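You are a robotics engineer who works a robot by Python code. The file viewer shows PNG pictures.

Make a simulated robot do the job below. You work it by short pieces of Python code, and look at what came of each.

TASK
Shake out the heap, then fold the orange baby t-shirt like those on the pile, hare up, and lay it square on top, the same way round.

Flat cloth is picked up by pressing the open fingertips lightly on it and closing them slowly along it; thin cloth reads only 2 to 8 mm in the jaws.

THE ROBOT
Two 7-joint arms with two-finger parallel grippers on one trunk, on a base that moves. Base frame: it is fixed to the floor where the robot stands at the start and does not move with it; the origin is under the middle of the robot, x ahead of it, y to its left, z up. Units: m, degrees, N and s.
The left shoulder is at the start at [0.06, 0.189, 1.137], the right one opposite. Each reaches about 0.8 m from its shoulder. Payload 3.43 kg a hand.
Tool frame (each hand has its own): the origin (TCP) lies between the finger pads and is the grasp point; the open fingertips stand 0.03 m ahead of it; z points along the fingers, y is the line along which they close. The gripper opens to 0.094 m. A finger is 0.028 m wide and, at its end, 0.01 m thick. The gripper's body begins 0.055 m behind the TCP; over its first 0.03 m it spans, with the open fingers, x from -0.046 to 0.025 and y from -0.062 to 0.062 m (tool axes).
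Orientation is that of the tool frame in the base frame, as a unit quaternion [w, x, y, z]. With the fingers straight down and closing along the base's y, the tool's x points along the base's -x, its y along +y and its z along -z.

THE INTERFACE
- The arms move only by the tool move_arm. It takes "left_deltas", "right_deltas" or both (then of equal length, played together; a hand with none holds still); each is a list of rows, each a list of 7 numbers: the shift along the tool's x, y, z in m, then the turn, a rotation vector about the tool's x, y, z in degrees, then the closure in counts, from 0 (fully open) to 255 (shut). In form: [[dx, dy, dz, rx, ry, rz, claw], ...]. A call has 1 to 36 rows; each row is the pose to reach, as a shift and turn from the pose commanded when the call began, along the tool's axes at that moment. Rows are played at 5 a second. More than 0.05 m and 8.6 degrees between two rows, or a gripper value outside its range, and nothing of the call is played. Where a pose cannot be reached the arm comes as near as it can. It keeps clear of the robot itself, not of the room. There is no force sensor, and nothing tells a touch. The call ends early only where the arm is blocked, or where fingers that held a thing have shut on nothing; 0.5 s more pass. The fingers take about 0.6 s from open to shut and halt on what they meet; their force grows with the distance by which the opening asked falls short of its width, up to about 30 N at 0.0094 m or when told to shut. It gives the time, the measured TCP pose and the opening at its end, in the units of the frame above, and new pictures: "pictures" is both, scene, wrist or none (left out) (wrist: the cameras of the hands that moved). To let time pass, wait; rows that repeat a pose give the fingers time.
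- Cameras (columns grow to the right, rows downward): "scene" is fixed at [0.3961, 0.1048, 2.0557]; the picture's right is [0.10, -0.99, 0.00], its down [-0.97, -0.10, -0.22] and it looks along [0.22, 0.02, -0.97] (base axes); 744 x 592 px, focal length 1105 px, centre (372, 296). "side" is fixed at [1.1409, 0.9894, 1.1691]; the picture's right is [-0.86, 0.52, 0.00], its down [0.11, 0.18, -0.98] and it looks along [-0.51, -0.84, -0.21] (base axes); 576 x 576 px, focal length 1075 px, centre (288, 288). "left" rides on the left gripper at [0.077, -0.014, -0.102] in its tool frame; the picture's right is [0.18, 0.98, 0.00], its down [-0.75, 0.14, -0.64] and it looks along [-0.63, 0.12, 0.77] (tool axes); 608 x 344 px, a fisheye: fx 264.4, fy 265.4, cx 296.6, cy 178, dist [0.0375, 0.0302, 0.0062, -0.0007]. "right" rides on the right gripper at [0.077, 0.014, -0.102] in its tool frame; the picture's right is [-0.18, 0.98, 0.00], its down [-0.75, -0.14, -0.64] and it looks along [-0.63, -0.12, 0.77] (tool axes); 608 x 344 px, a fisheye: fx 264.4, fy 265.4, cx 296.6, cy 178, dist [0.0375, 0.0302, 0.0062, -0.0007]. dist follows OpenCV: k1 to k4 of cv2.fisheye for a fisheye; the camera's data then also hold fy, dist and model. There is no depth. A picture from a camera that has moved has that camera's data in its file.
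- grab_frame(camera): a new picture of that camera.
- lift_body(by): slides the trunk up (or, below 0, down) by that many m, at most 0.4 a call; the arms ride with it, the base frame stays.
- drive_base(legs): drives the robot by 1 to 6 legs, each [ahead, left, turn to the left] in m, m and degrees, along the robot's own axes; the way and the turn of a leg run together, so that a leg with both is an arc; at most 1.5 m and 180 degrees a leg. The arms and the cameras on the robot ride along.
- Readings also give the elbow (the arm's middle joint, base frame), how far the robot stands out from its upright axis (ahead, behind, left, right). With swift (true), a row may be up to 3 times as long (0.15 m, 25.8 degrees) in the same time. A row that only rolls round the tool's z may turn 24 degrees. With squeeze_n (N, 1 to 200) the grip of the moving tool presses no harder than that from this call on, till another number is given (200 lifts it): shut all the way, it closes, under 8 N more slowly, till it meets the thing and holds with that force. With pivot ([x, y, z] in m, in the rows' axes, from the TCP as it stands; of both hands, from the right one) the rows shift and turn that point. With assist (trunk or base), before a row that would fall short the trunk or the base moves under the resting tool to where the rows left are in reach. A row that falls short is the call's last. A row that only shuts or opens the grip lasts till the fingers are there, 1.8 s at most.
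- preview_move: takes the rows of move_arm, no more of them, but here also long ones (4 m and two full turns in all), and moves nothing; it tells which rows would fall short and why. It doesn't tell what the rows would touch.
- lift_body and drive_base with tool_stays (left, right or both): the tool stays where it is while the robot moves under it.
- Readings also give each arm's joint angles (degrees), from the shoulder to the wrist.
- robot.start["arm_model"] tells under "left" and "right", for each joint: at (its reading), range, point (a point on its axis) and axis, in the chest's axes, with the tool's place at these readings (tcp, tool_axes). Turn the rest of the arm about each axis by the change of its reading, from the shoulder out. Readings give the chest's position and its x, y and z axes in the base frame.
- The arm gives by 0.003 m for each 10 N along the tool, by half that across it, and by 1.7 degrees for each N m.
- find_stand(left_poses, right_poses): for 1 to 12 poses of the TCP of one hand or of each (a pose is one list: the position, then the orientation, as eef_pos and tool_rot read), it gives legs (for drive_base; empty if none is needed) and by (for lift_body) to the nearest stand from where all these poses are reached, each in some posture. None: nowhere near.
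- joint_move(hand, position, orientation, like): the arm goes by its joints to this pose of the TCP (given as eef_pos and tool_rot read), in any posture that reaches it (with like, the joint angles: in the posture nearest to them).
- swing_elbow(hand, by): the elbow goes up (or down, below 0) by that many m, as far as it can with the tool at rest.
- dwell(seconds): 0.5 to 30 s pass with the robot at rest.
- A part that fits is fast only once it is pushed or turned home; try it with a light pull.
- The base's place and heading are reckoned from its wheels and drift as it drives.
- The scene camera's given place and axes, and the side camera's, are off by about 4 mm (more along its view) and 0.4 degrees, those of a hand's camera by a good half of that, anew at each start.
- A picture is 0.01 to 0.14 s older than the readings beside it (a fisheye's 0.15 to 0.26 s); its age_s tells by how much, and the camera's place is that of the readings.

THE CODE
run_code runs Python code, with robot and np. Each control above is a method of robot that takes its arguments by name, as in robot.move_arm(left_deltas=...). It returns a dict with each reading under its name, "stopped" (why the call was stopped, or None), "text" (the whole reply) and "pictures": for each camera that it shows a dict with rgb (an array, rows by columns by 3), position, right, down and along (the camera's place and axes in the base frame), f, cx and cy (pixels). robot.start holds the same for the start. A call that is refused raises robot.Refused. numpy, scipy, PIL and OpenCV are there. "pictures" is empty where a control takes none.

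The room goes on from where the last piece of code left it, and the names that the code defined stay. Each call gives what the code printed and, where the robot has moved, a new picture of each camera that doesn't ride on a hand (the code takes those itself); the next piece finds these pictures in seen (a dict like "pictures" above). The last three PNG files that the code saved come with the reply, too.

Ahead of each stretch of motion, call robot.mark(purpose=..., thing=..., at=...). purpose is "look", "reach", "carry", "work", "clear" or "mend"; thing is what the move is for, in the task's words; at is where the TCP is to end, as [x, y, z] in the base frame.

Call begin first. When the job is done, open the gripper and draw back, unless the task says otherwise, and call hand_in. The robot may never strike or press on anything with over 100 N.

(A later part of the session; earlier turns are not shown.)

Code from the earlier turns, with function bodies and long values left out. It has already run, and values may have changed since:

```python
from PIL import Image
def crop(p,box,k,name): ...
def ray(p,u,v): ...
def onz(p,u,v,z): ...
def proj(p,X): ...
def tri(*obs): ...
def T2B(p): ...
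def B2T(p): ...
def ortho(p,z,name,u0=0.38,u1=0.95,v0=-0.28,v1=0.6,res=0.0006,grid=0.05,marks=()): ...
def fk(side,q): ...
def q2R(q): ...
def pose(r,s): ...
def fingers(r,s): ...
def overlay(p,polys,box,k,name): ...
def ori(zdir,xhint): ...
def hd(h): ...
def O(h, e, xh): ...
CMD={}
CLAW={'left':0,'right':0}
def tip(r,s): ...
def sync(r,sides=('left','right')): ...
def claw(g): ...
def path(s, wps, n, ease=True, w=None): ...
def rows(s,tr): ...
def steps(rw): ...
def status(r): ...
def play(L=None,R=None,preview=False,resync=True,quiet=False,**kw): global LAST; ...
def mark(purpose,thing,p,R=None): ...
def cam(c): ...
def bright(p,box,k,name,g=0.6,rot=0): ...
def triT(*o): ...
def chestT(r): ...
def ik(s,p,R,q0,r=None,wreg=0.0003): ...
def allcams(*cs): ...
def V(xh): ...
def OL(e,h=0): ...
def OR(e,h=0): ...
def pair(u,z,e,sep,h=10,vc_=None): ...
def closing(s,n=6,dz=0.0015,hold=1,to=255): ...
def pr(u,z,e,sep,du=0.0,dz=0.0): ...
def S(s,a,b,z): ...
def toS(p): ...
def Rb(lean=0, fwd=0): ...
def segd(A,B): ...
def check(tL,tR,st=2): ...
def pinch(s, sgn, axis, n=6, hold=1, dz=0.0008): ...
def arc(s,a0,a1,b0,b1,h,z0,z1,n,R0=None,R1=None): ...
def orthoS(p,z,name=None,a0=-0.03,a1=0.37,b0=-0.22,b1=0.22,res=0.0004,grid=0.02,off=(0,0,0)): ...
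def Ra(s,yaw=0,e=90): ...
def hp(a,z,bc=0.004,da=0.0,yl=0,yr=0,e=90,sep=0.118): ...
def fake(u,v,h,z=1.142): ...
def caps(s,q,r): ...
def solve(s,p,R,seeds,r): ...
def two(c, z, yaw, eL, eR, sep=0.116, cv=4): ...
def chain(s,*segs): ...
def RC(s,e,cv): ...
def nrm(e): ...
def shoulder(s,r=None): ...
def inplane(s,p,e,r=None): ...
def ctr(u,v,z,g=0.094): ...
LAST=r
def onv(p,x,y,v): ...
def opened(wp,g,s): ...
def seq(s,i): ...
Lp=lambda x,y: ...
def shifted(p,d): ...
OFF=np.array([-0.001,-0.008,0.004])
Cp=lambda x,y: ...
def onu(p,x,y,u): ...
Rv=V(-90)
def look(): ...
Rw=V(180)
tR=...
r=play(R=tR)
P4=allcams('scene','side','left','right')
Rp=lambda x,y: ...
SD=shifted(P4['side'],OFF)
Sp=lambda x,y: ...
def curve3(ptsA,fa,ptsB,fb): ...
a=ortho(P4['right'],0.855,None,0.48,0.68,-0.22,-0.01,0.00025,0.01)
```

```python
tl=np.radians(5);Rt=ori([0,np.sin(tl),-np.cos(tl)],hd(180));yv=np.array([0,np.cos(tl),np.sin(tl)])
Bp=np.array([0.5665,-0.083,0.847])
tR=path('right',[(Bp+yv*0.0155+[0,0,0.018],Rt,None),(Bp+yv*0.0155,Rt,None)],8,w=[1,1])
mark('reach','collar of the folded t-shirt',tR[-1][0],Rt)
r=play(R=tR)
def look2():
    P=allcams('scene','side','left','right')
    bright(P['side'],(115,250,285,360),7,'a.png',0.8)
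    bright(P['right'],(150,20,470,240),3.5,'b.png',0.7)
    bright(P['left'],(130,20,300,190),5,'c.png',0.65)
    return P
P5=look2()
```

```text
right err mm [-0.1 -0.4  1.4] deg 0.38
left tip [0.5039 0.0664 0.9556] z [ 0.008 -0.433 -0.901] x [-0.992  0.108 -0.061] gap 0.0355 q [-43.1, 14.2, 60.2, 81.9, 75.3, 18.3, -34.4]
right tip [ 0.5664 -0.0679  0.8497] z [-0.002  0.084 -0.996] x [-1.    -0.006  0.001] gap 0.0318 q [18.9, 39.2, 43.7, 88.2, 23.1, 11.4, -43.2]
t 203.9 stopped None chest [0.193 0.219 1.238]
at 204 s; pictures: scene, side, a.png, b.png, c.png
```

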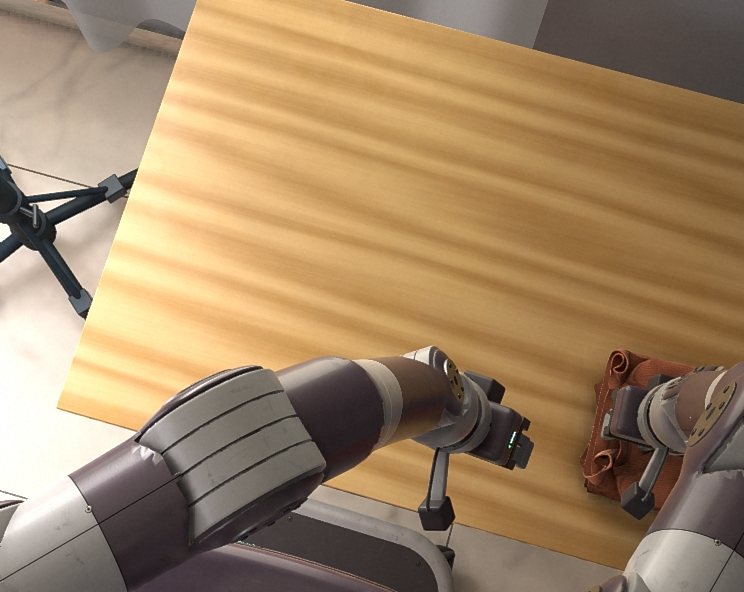

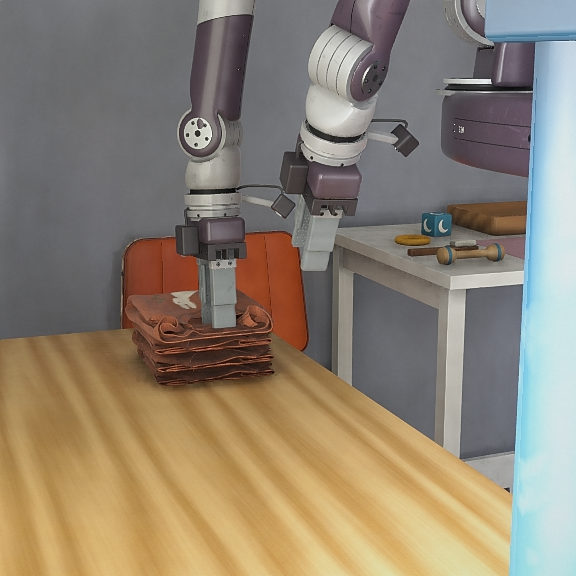

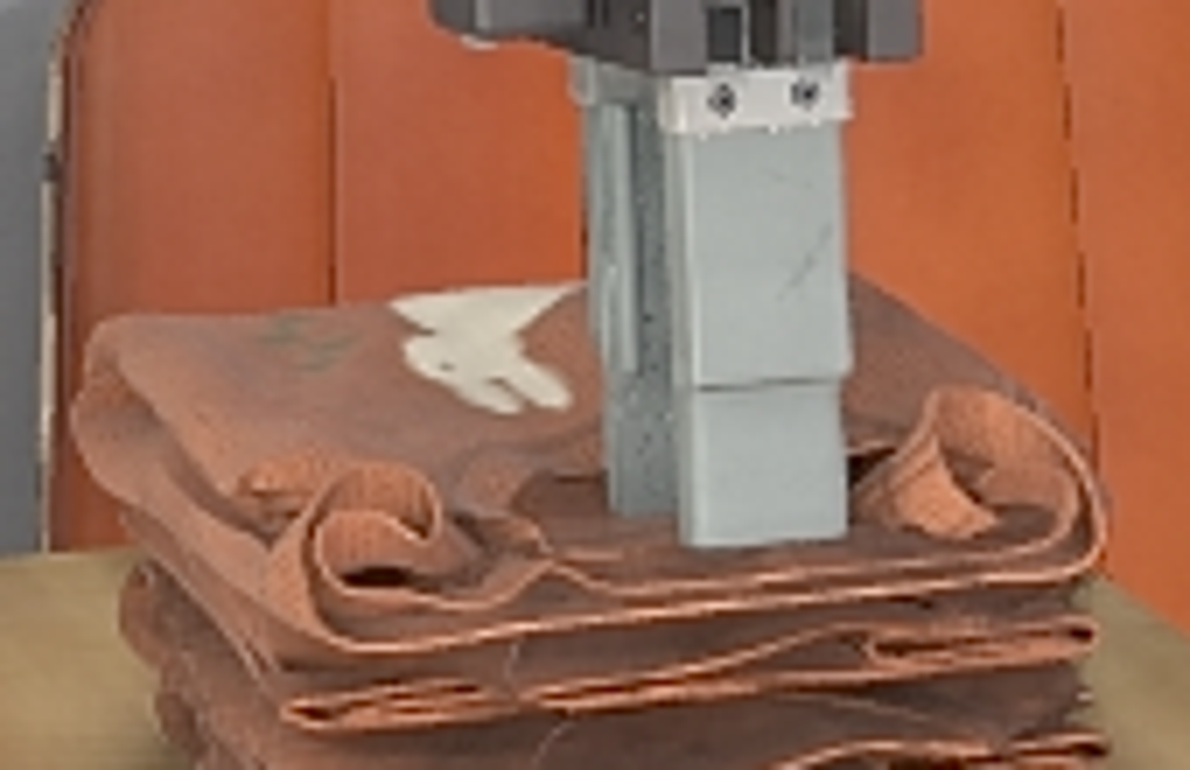

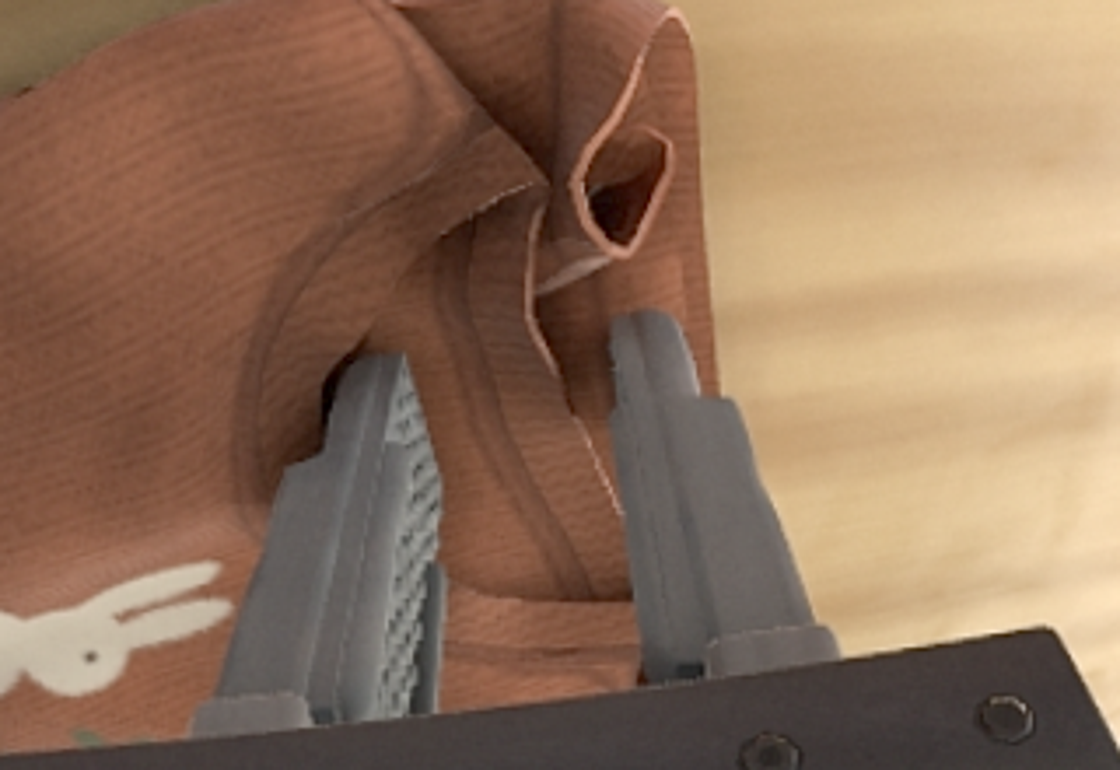

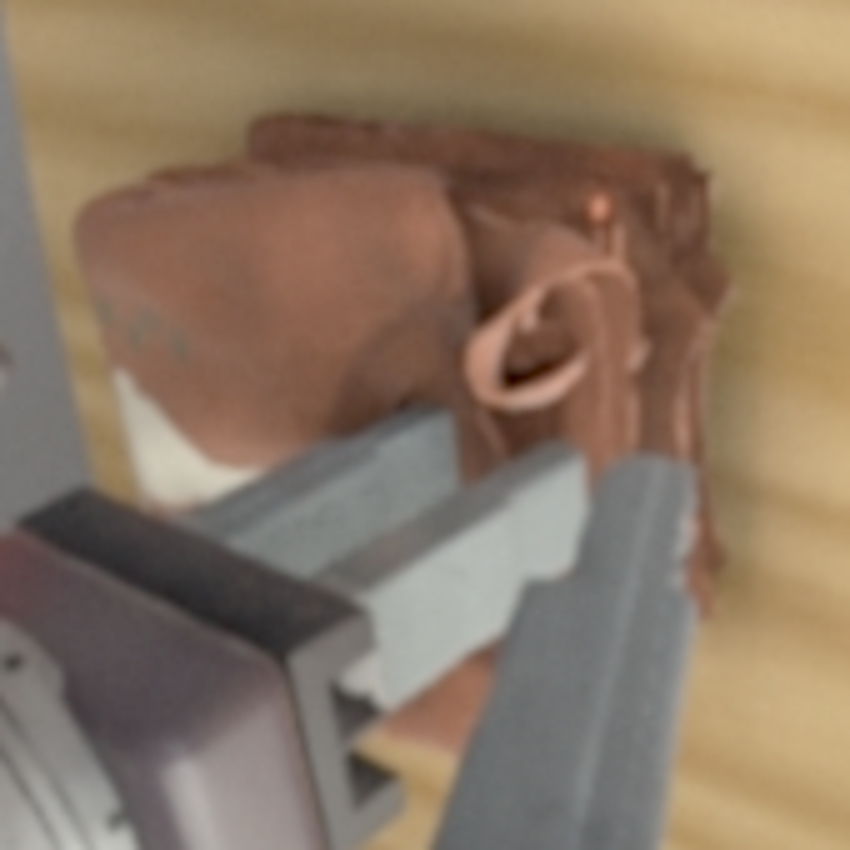

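```python
p0,R0=CMD['right'];g0=0.0318
Bp=p0-yv*g0/2;print(Bp);Bp[2]=0.8472
y0=np.array([0,1.,0])
tR=chain('right',lambda:path('right',[(Bp+y0*g0/2,Rw,claw(g0))],2,ease=False),lambda:path('right',[(Bp+y0*0.007,Rw,claw(0.014))],6,ease=False))
mark('work','collar of the folded t-shirt',tR[-1][0],Rw)
r=play(R=tR)
P6=look2()
```

```text
[ 0.56638408 -0.08377279  0.84832071]
right err mm [-0.1  1.5 -0.4] deg 0.52
left tip [0.504  0.0667 0.9556] z [ 0.008 -0.433 -0.901] x [-0.992  0.108 -0.061] gap 0.0355 q [-43.1, 14.2, 60.1, 81.9, 75.3, 18.3, -34.3]
right tip [ 0.5663 -0.0752  0.8468] z [ 0.008 -0.001 -1.   ] x [-1.     0.004 -0.008] gap 0.0137 q [17.1, 45.1, 33.0, 97.1, 0.8, 4.2, -18.9]
t 205.8 stopped None chest [0.193 0.22  1.238]
at 206 s; pictures: scene, side, a.png, b.png, c.png
```

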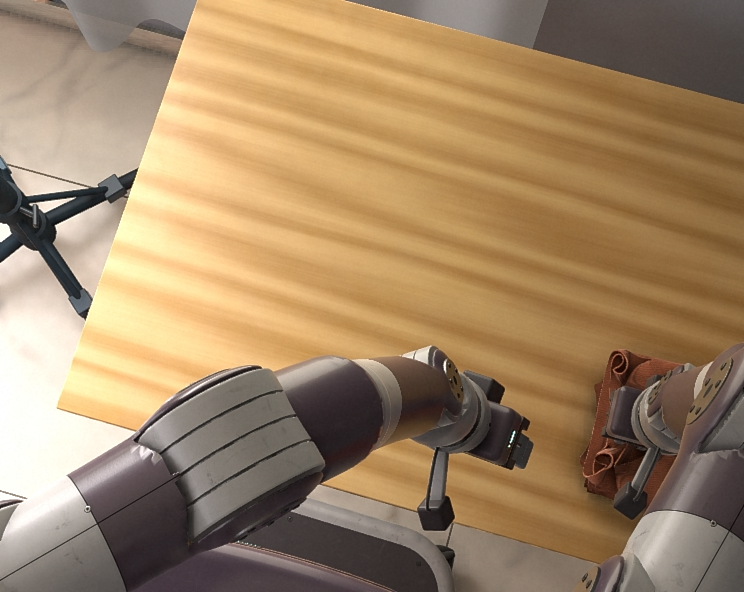

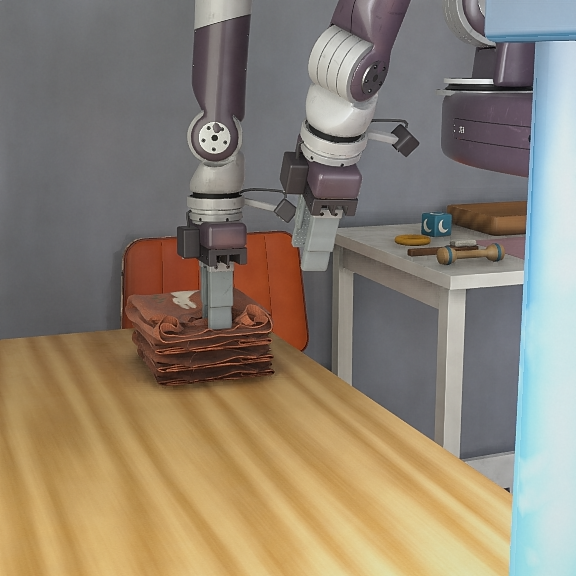

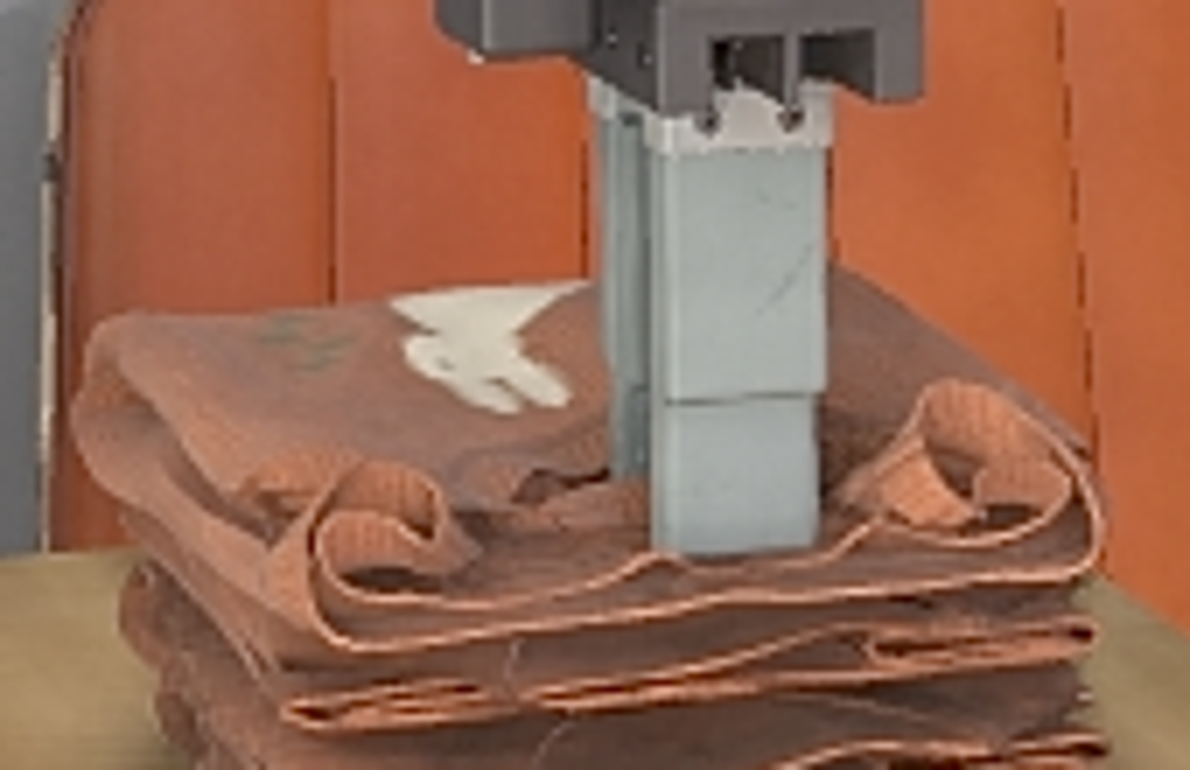

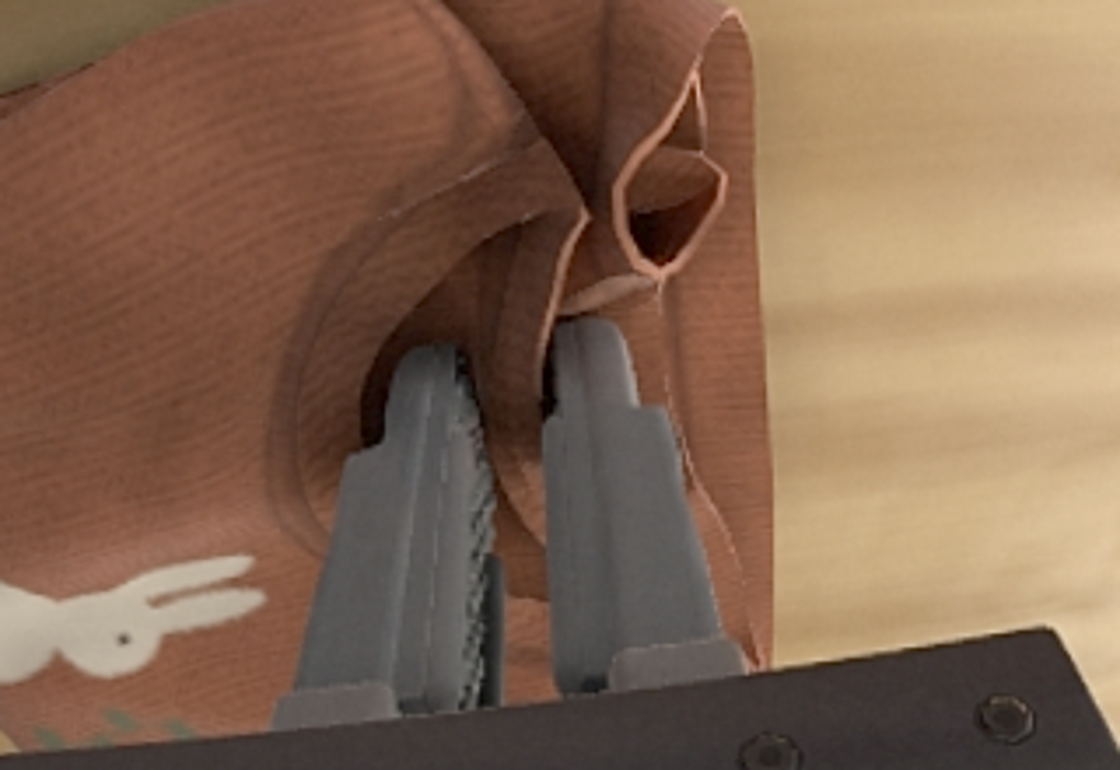

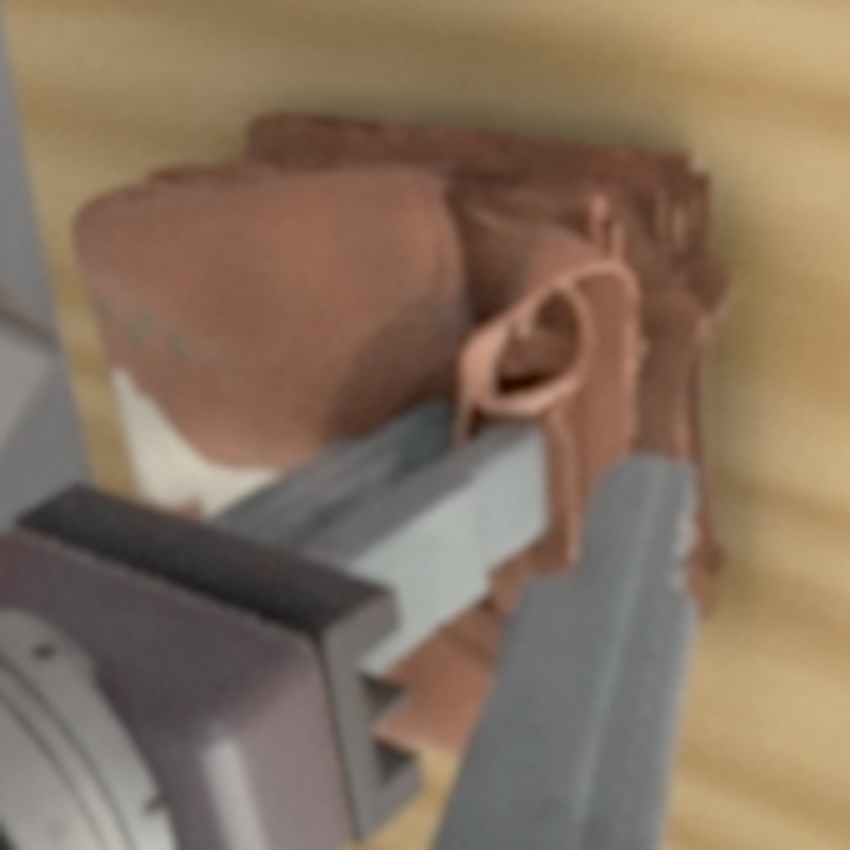

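```python
status(LAST);print(CMD['right'][0],CLAW)
P6=allcams('scene','side','left','right')
bright(P6['right'],(240,60,400,200),7,'a.png',0.6)
bright(P6['side'],(170,290,275,350),11,'b.png',0.7)
```

```text
left tip [0.504  0.0667 0.9556] z [ 0.008 -0.433 -0.901] x [-0.992  0.108 -0.061] gap 0.0355 q [-43.1, 14.2, 60.1, 81.9, 75.3, 18.3, -34.3]
right tip [ 0.5663 -0.0752  0.8468] z [ 0.008 -0.001 -1.   ] x [-1.     0.004 -0.008] gap 0.0137 q [17.1, 45.1, 33.0, 97.1, 0.8, 4.2, -18.9]
t 205.8 stopped None chest [0.193 0.22  1.238]
[ 0.56630349 -0.07523649  0.84680102] {'left': np.float64(157.3404255319149), 'right': np.float64(217.0212765957447)}
at 206 s; pictures: a.png, b.png
```

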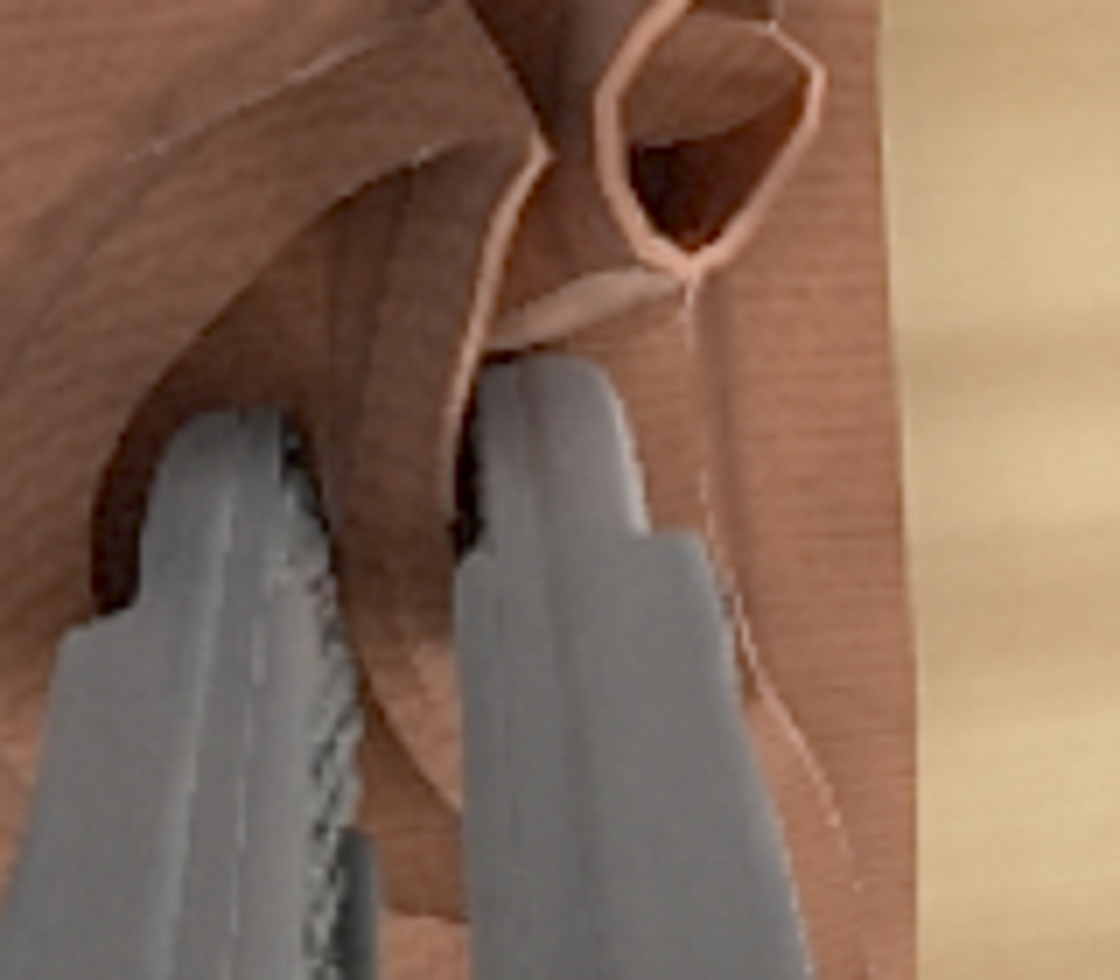

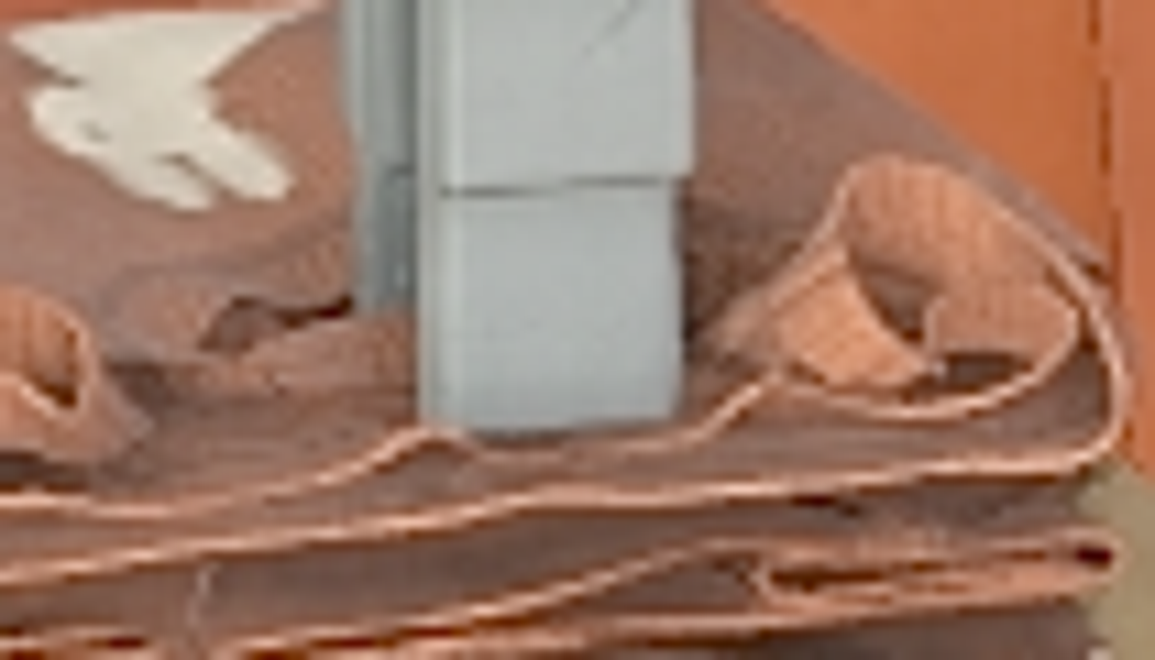

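```python
p0=CMD['right'][0].copy()
tR=path('right',[((0.5663,p0[1],0.8510),Rw,None)],3)
mark('work','collar of the folded t-shirt',tR[-1][0],Rw)
r=play(R=tR)
P7=allcams('side','right')
bright(P7['right'],(240,60,400,200),7,'a.png',0.6)
bright(P7['side'],(170,290,275,350),11,'b.png',0.7)
```

```text
right err mm [-0.2 -1.4 -0.9] deg 0.32
left tip [0.504  0.0662 0.9556] z [ 0.008 -0.433 -0.901] x [-0.992  0.108 -0.061] gap 0.0355 q [-43.1, 14.2, 60.1, 81.9, 75.3, 18.3, -34.3]
right tip [ 0.5661 -0.0766  0.8501] z [ 0.    -0.004 -1.   ] x [-1.     0.004 -0.   ] gap 0.0141 q [17.0, 44.6, 32.8, 97.2, -2.2, 5.3, -15.8]
t 206.7 stopped None chest [0.193 0.219 1.238]
at 207 s; pictures: scene, side, a.png, b.png
```

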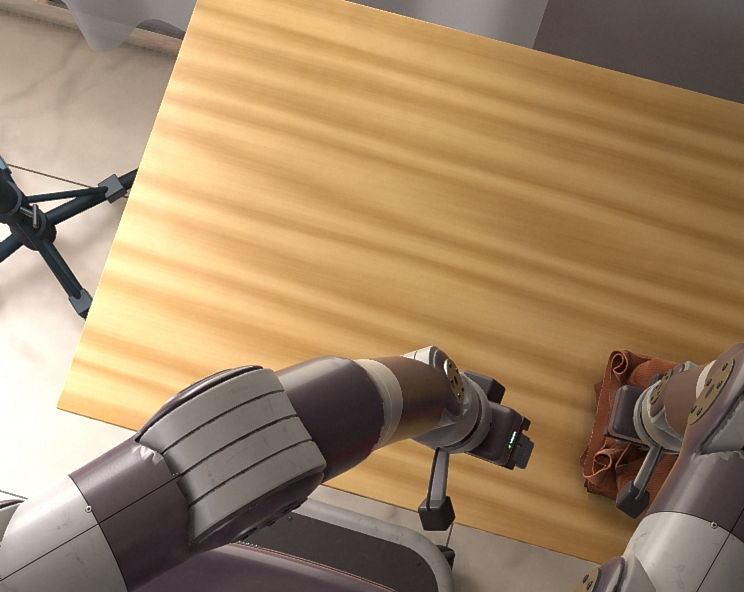

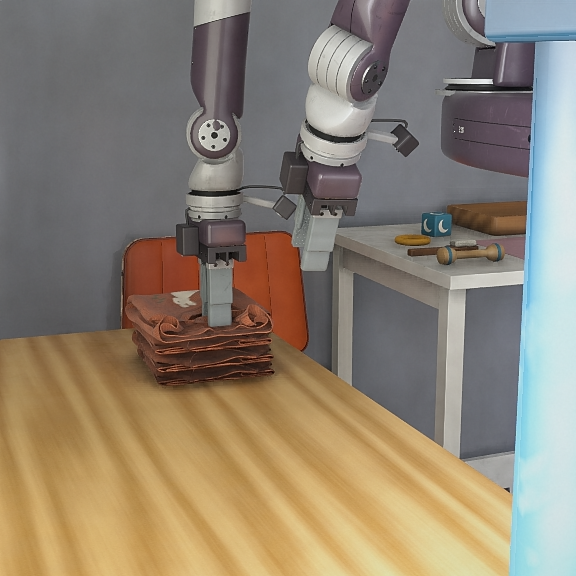

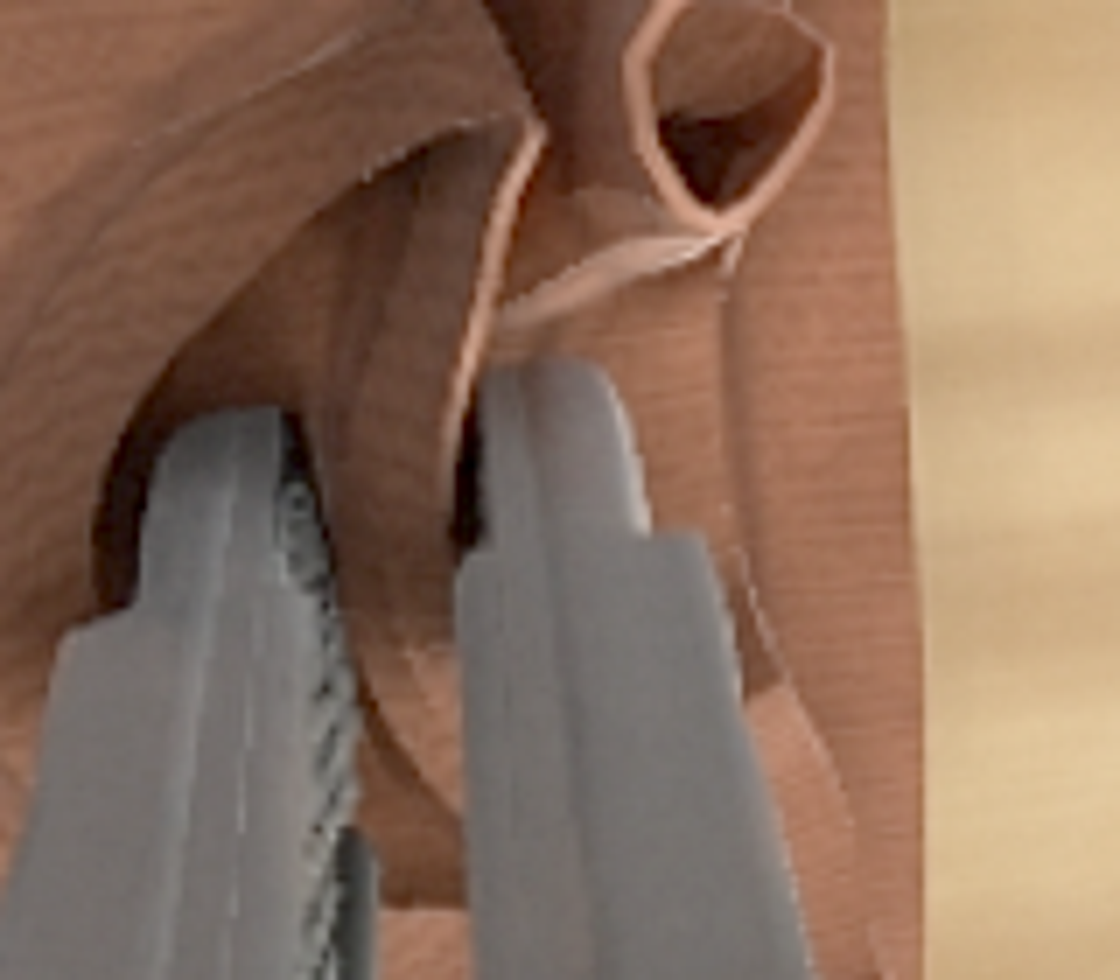

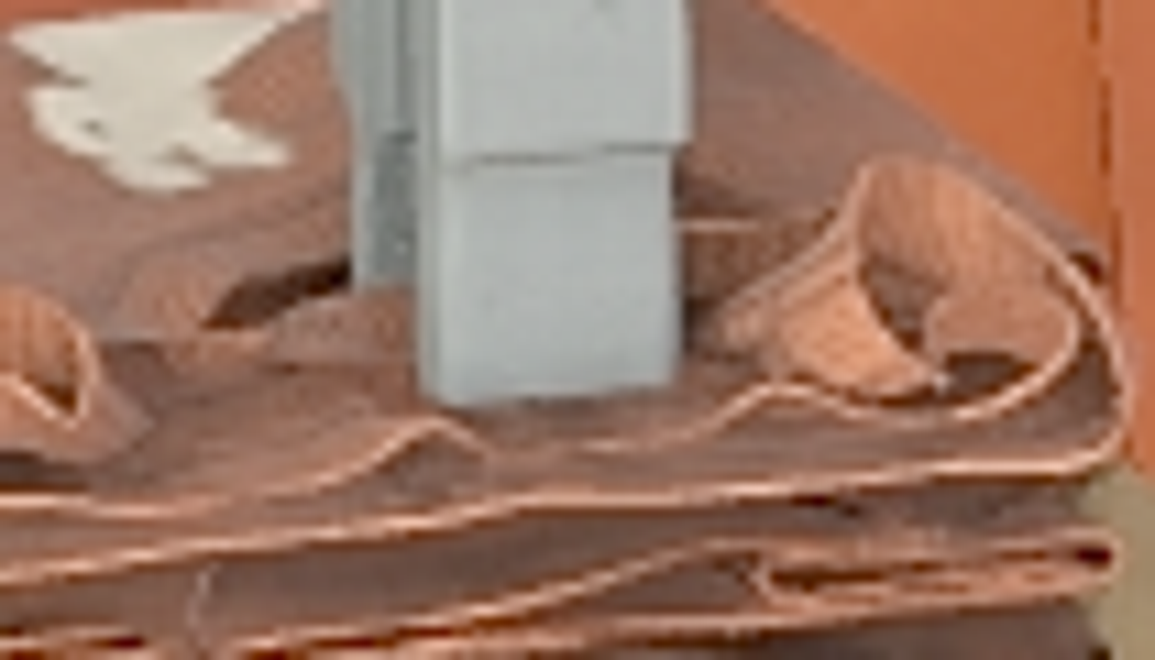

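```python
tR=chain('right',lambda:path('right',[((0.5662,-0.0766,0.8535),Rw,claw(0.0138))],1,ease=False),lambda:path('right',[((0.5662,-0.0766,0.854),Rw,255)],3,ease=False),lambda:path('right',[(None,None,255)],1,ease=False,w=[1]),lambda:path('right',[((0.567,-0.074,0.879),Rw,255)],5))
mark('work','collar of the folded t-shirt',tR[-1][0],Rw)
r=play(R=tR)
P8=look2()
```

```text
right err mm [0.8 0.  0.5] deg 0.75
left tip [0.504  0.0662 0.9555] z [ 0.008 -0.433 -0.901] x [-0.992  0.108 -0.061] gap 0.0355 q [-43.1, 14.2, 60.1, 81.9, 75.3, 18.3, -34.3]
right tip [ 0.5678 -0.074   0.8795] z [-0.007  0.009 -1.   ] x [-1.    -0.006  0.007] gap 0.0026 q [17.0, 40.0, 31.3, 100.4, 2.3, 8.7, -20.7]
t 209.6 stopped None chest [0.193 0.219 1.238]
at 210 s; pictures: scene, side, a.png, b.png, c.png
```

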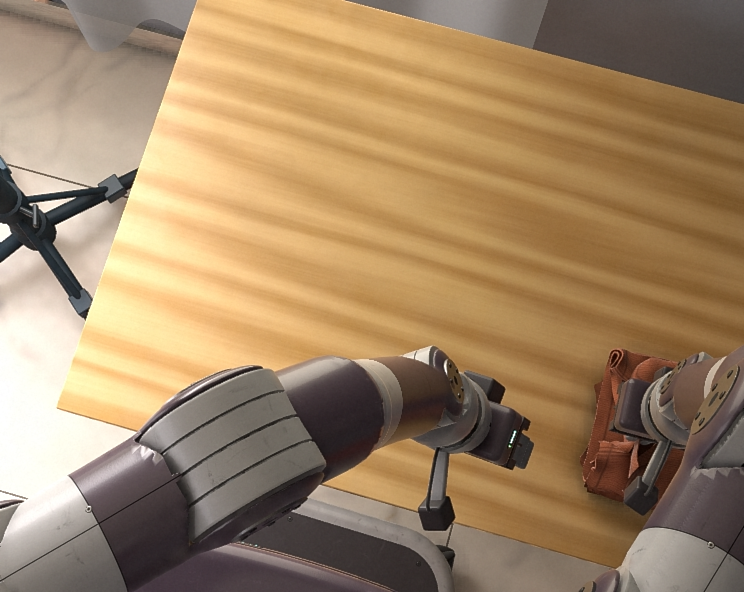

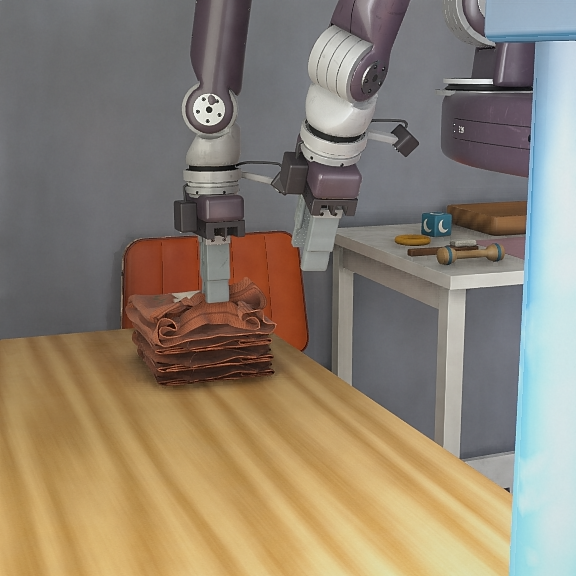

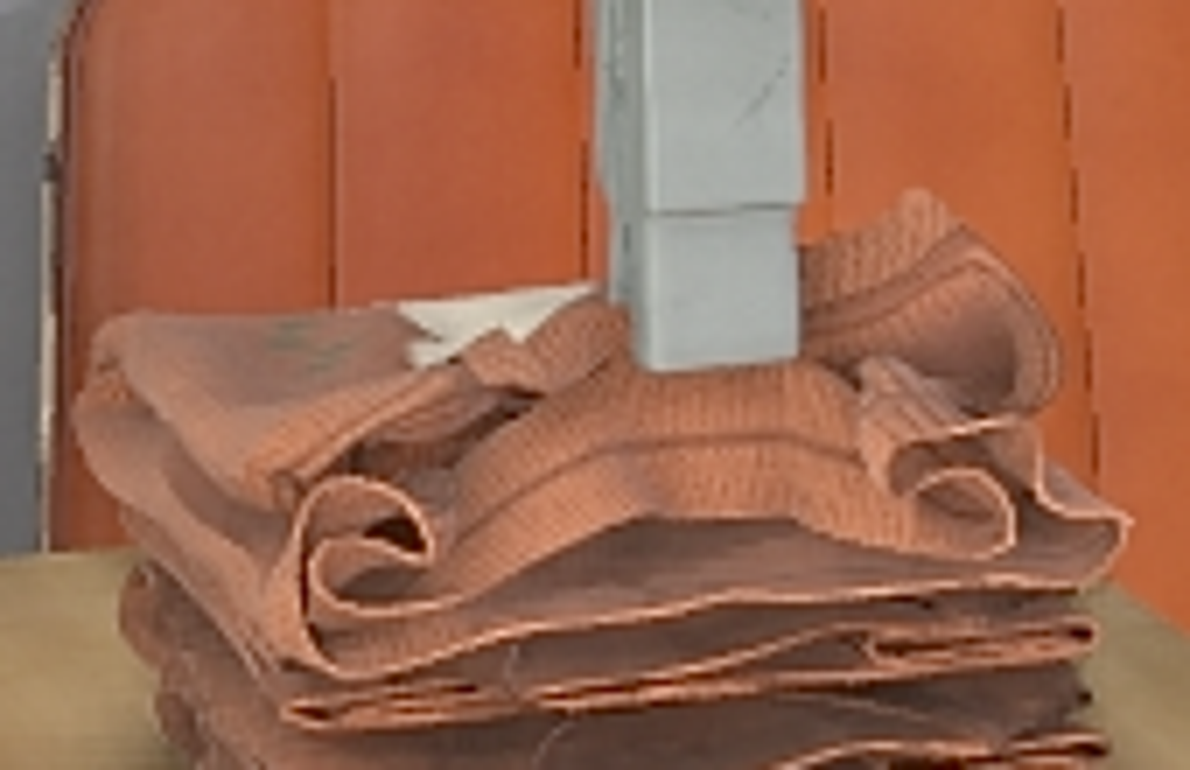

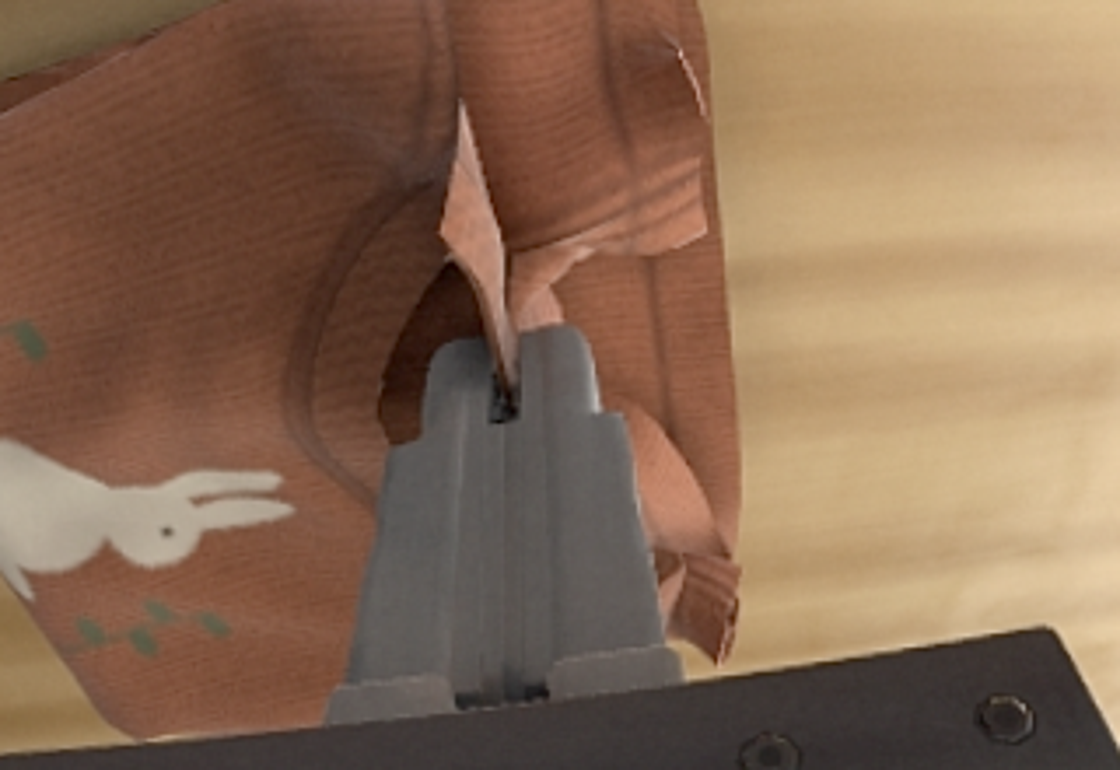

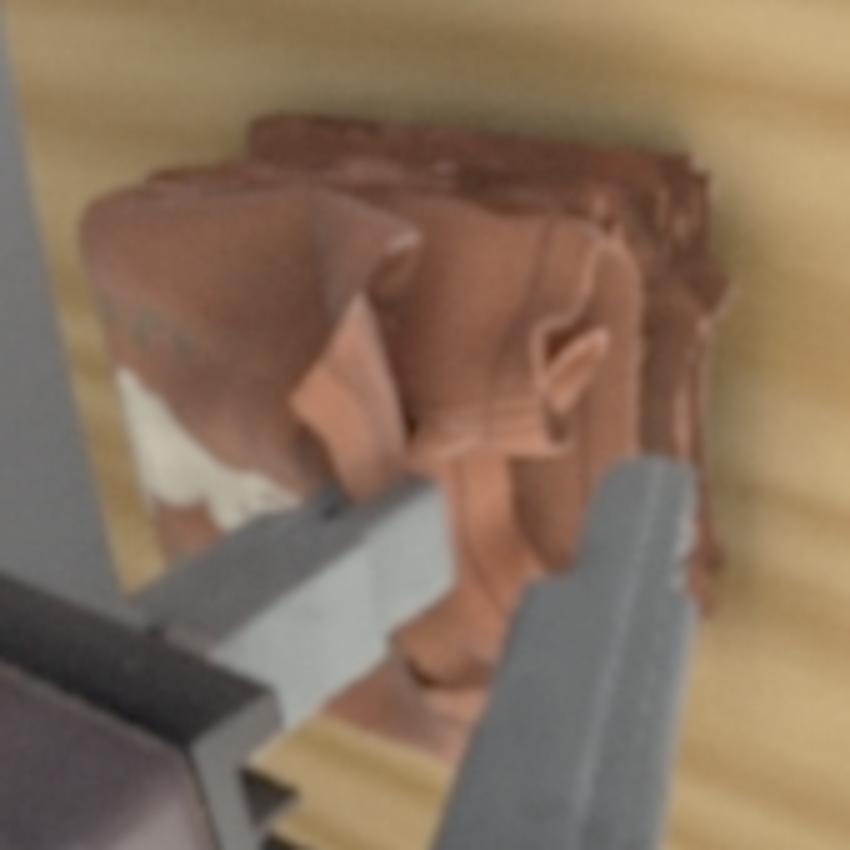

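```python
tl=np.radians(7);Rt=ori([0,np.sin(tl),-np.cos(tl)],hd(180));yv=np.array([0,np.cos(tl),np.sin(tl)])
tR=chain('right',lambda:path('right',[((0.569,-0.068,0.880),Rw,255)],2,ease=False),lambda:path('right',[((0.568,-0.066,0.882),Rt,claw(0.034))],4,ease=False))
mark('mend','collar of the folded t-shirt',tR[-1][0],Rt)
r=play(R=tR)
P9=look2()
```

```text
right err mm [-0.4 -0.  -0.6] deg 0.25
left tip [0.5041 0.0662 0.9555] z [ 0.008 -0.433 -0.901] x [-0.992  0.108 -0.061] gap 0.0355 q [-43.1, 14.2, 60.2, 81.9, 75.3, 18.3, -34.4]
right tip [ 0.5676 -0.066   0.8814] z [ 0.004  0.121 -0.993] x [-1.     0.003 -0.003] gap 0.0344 q [20.0, 36.2, 38.4, 94.6, 26.7, 14.5, -47.1]
t 211.2 stopped None chest [0.193 0.219 1.238]
at 211 s; pictures: scene, side, a.png, b.png, c.png
```

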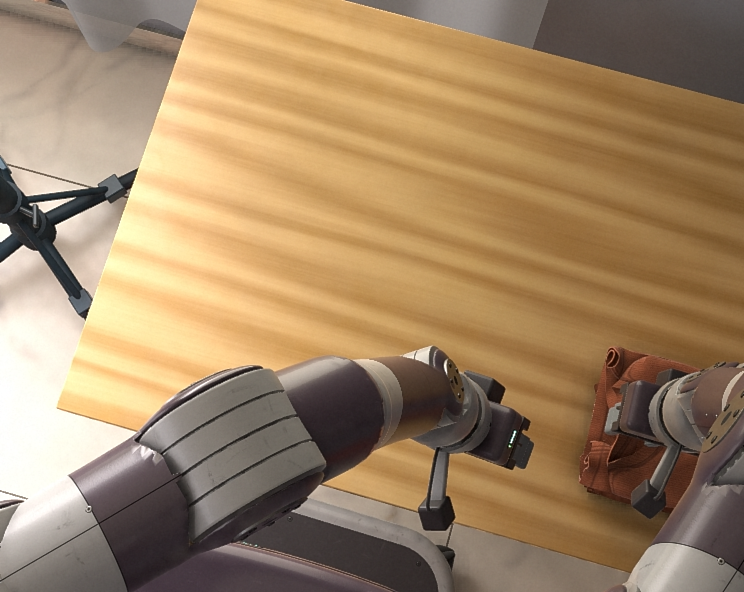

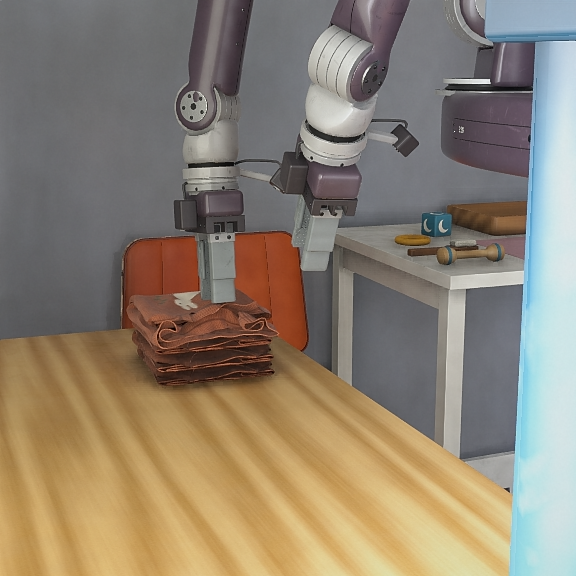

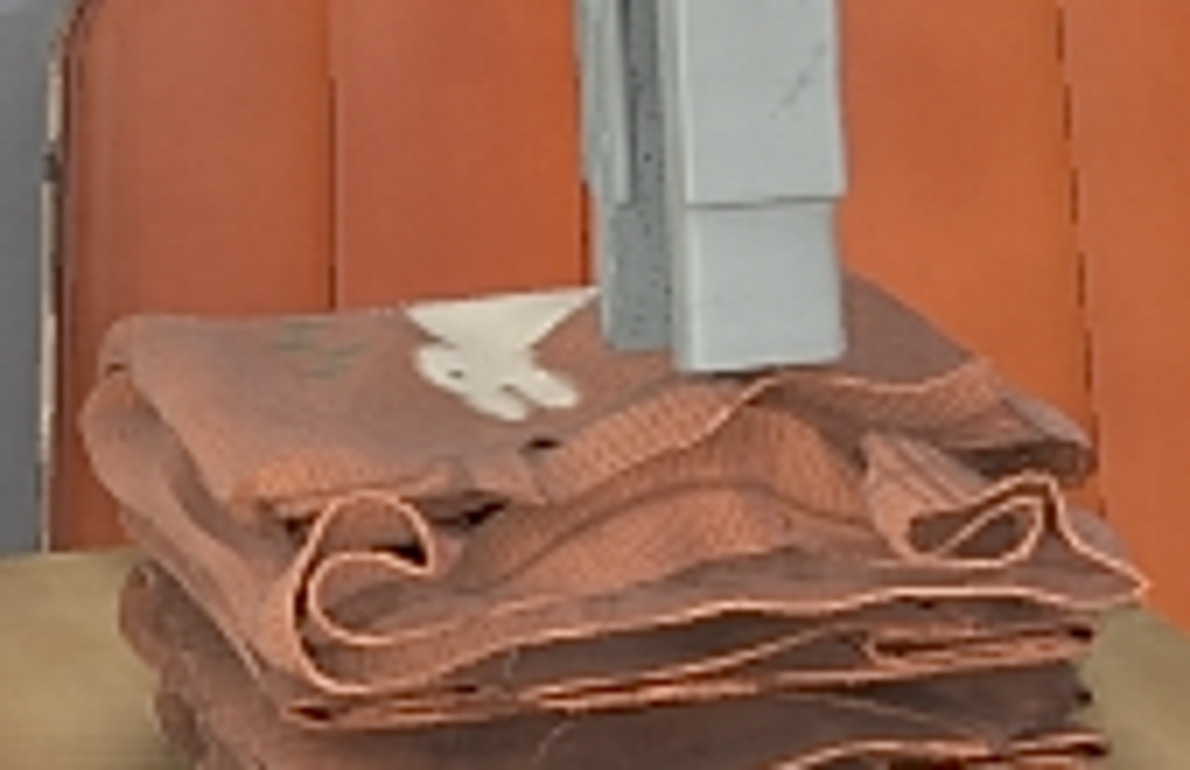

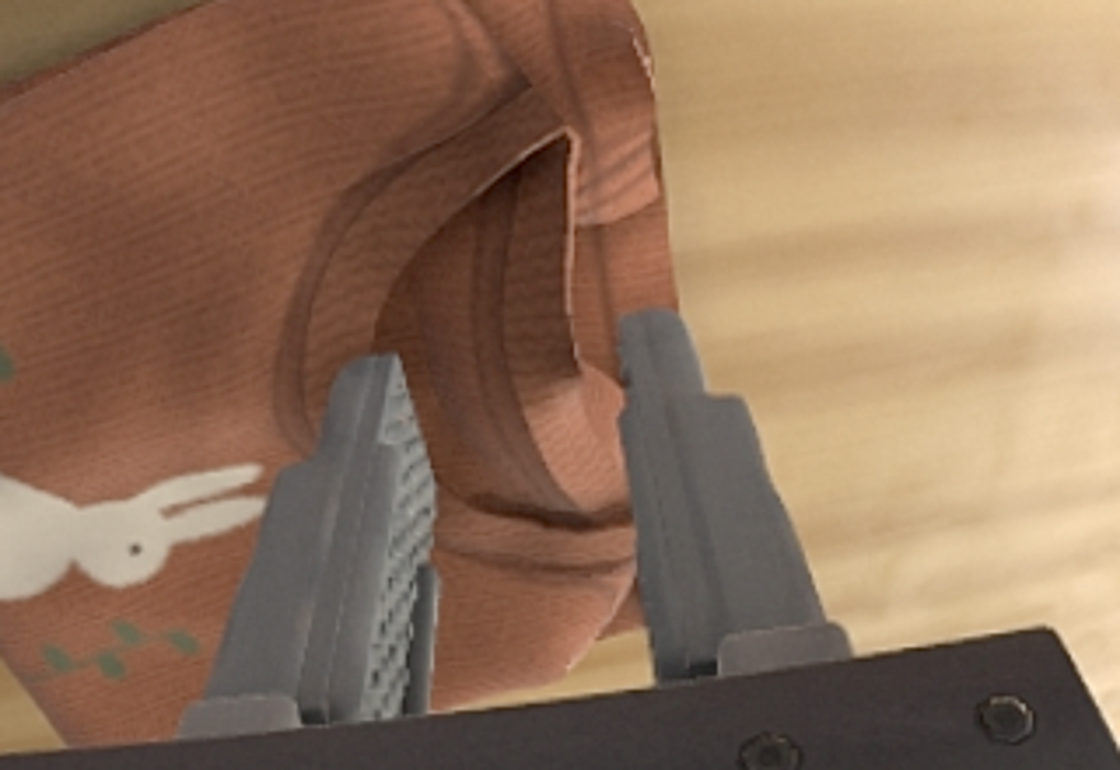

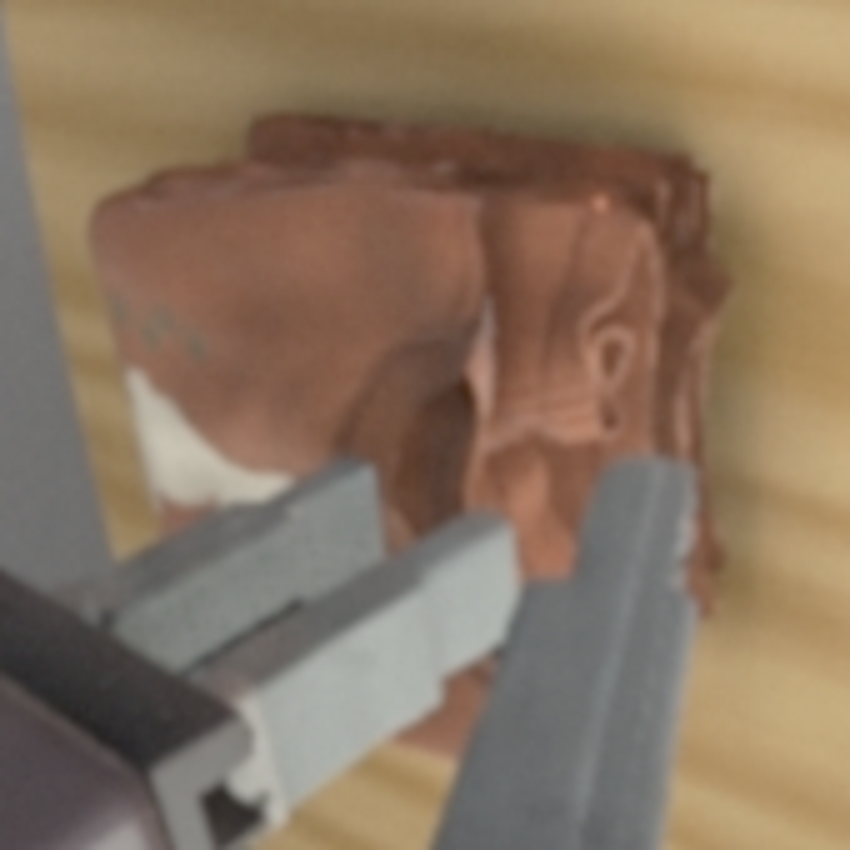

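```python
OFF2=np.array([-0.001,-0.008,0.002])
Rp=lambda x,y:(P9['right'],150+x/3.5,20+y/3.5)
SD=shifted(P9['side'],OFF2);Sp=lambda x,y:(SD,115+x/7,250+y/7)
print('eye',triT(Rp(135,549),Sp(456,374)),'ear',triT(Rp(262,470),Sp(578,398)))
for o in curve3([(570,132),(570,220),(568,300),(580,365),(610,380),(622,410)],Rp,[(545,500),(620,470),(700,435),(770,385),(800,375),(900,385),(985,365)],Sp): print('back edge',o)
for o in curve3([(665,200),(672,260),(678,305)],Rp,[(340,690),(480,640),(620,615),(760,612),(900,592),(1100,605)],Sp): print('hem front',o)
for o in curve3([(600,235),(608,300),(612,360)],Rp,[(450,595),(560,530),(660,490),(760,487),(850,520)],Sp): print('hem seam',o)
for o in curve3([(580,224),(620,220),(655,203)],Rp,[(865,440),(870,490),(880,530),(915,555)],Sp): print('flap edge',o)
a=ortho(P9['right'],0.86,None,0.48,0.68,-0.22,-0.01,0.00035,0.01)
b=ortho(shifted(P9['scene'],OFF2),0.858,None,0.48,0.68,-0.22,-0.01,0.00035,0.01)
Image.fromarray(np.hstack([a,b])).save('a.png')
bright(P9['left'],(190,45,290,155),9,'b.png',0.6)
bright(P9['right'],(260,20,380,200),6,'c.png',0.6)
```

```text
eye (array([ 0.5919, -0.1497,  0.861 ]), [0.0001, 0.0001]) ear (array([ 0.579 , -0.1159,  0.8632]), [0.0009, 0.0009])
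back edge (array([ 0.5269, -0.05  ,  0.8778]), [0.0002, 0.0002])
back edge (array([ 0.541 , -0.0519,  0.876 ]), [0.0002, 0.0002])
back edge (array([ 0.5538, -0.0547,  0.8778]), [0.0, 0.0])
back edge (array([ 0.5687, -0.054 ,  0.8724]), [0.0, 0.0])
back edge (array([ 0.5732, -0.0492,  0.8719]), [0.0, 0.0])
back edge (array([ 0.582 , -0.0475,  0.8686]), [0.0001, 0.0001])
hem front (array([ 0.5528, -0.0295,  0.8439]), [0.0001, 0.0001])
hem front (array([ 0.5657, -0.0293,  0.8433]), [0.0, 0.0])
hem front (array([ 0.5756, -0.0291,  0.8435]), [0.0001, 0.0001])
hem seam (array([ 0.5527, -0.0447,  0.8551]), [0.0002, 0.0002])
hem seam (array([ 0.5638, -0.0457,  0.8599]), [0.0001, 0.0001])
hem seam (array([ 0.5752, -0.0468,  0.8612]), [0.0001, 0.0001])
flap edge (array([ 0.5456, -0.0494,  0.8668]), [0.0, 0.0])
flap edge (array([ 0.5476, -0.0422,  0.8638]), [0.0, 0.0])
flap edge (array([ 0.5485, -0.0341,  0.8562]), [0.0, 0.0])
at 211 s; pictures: a.png, b.png, c.png
```

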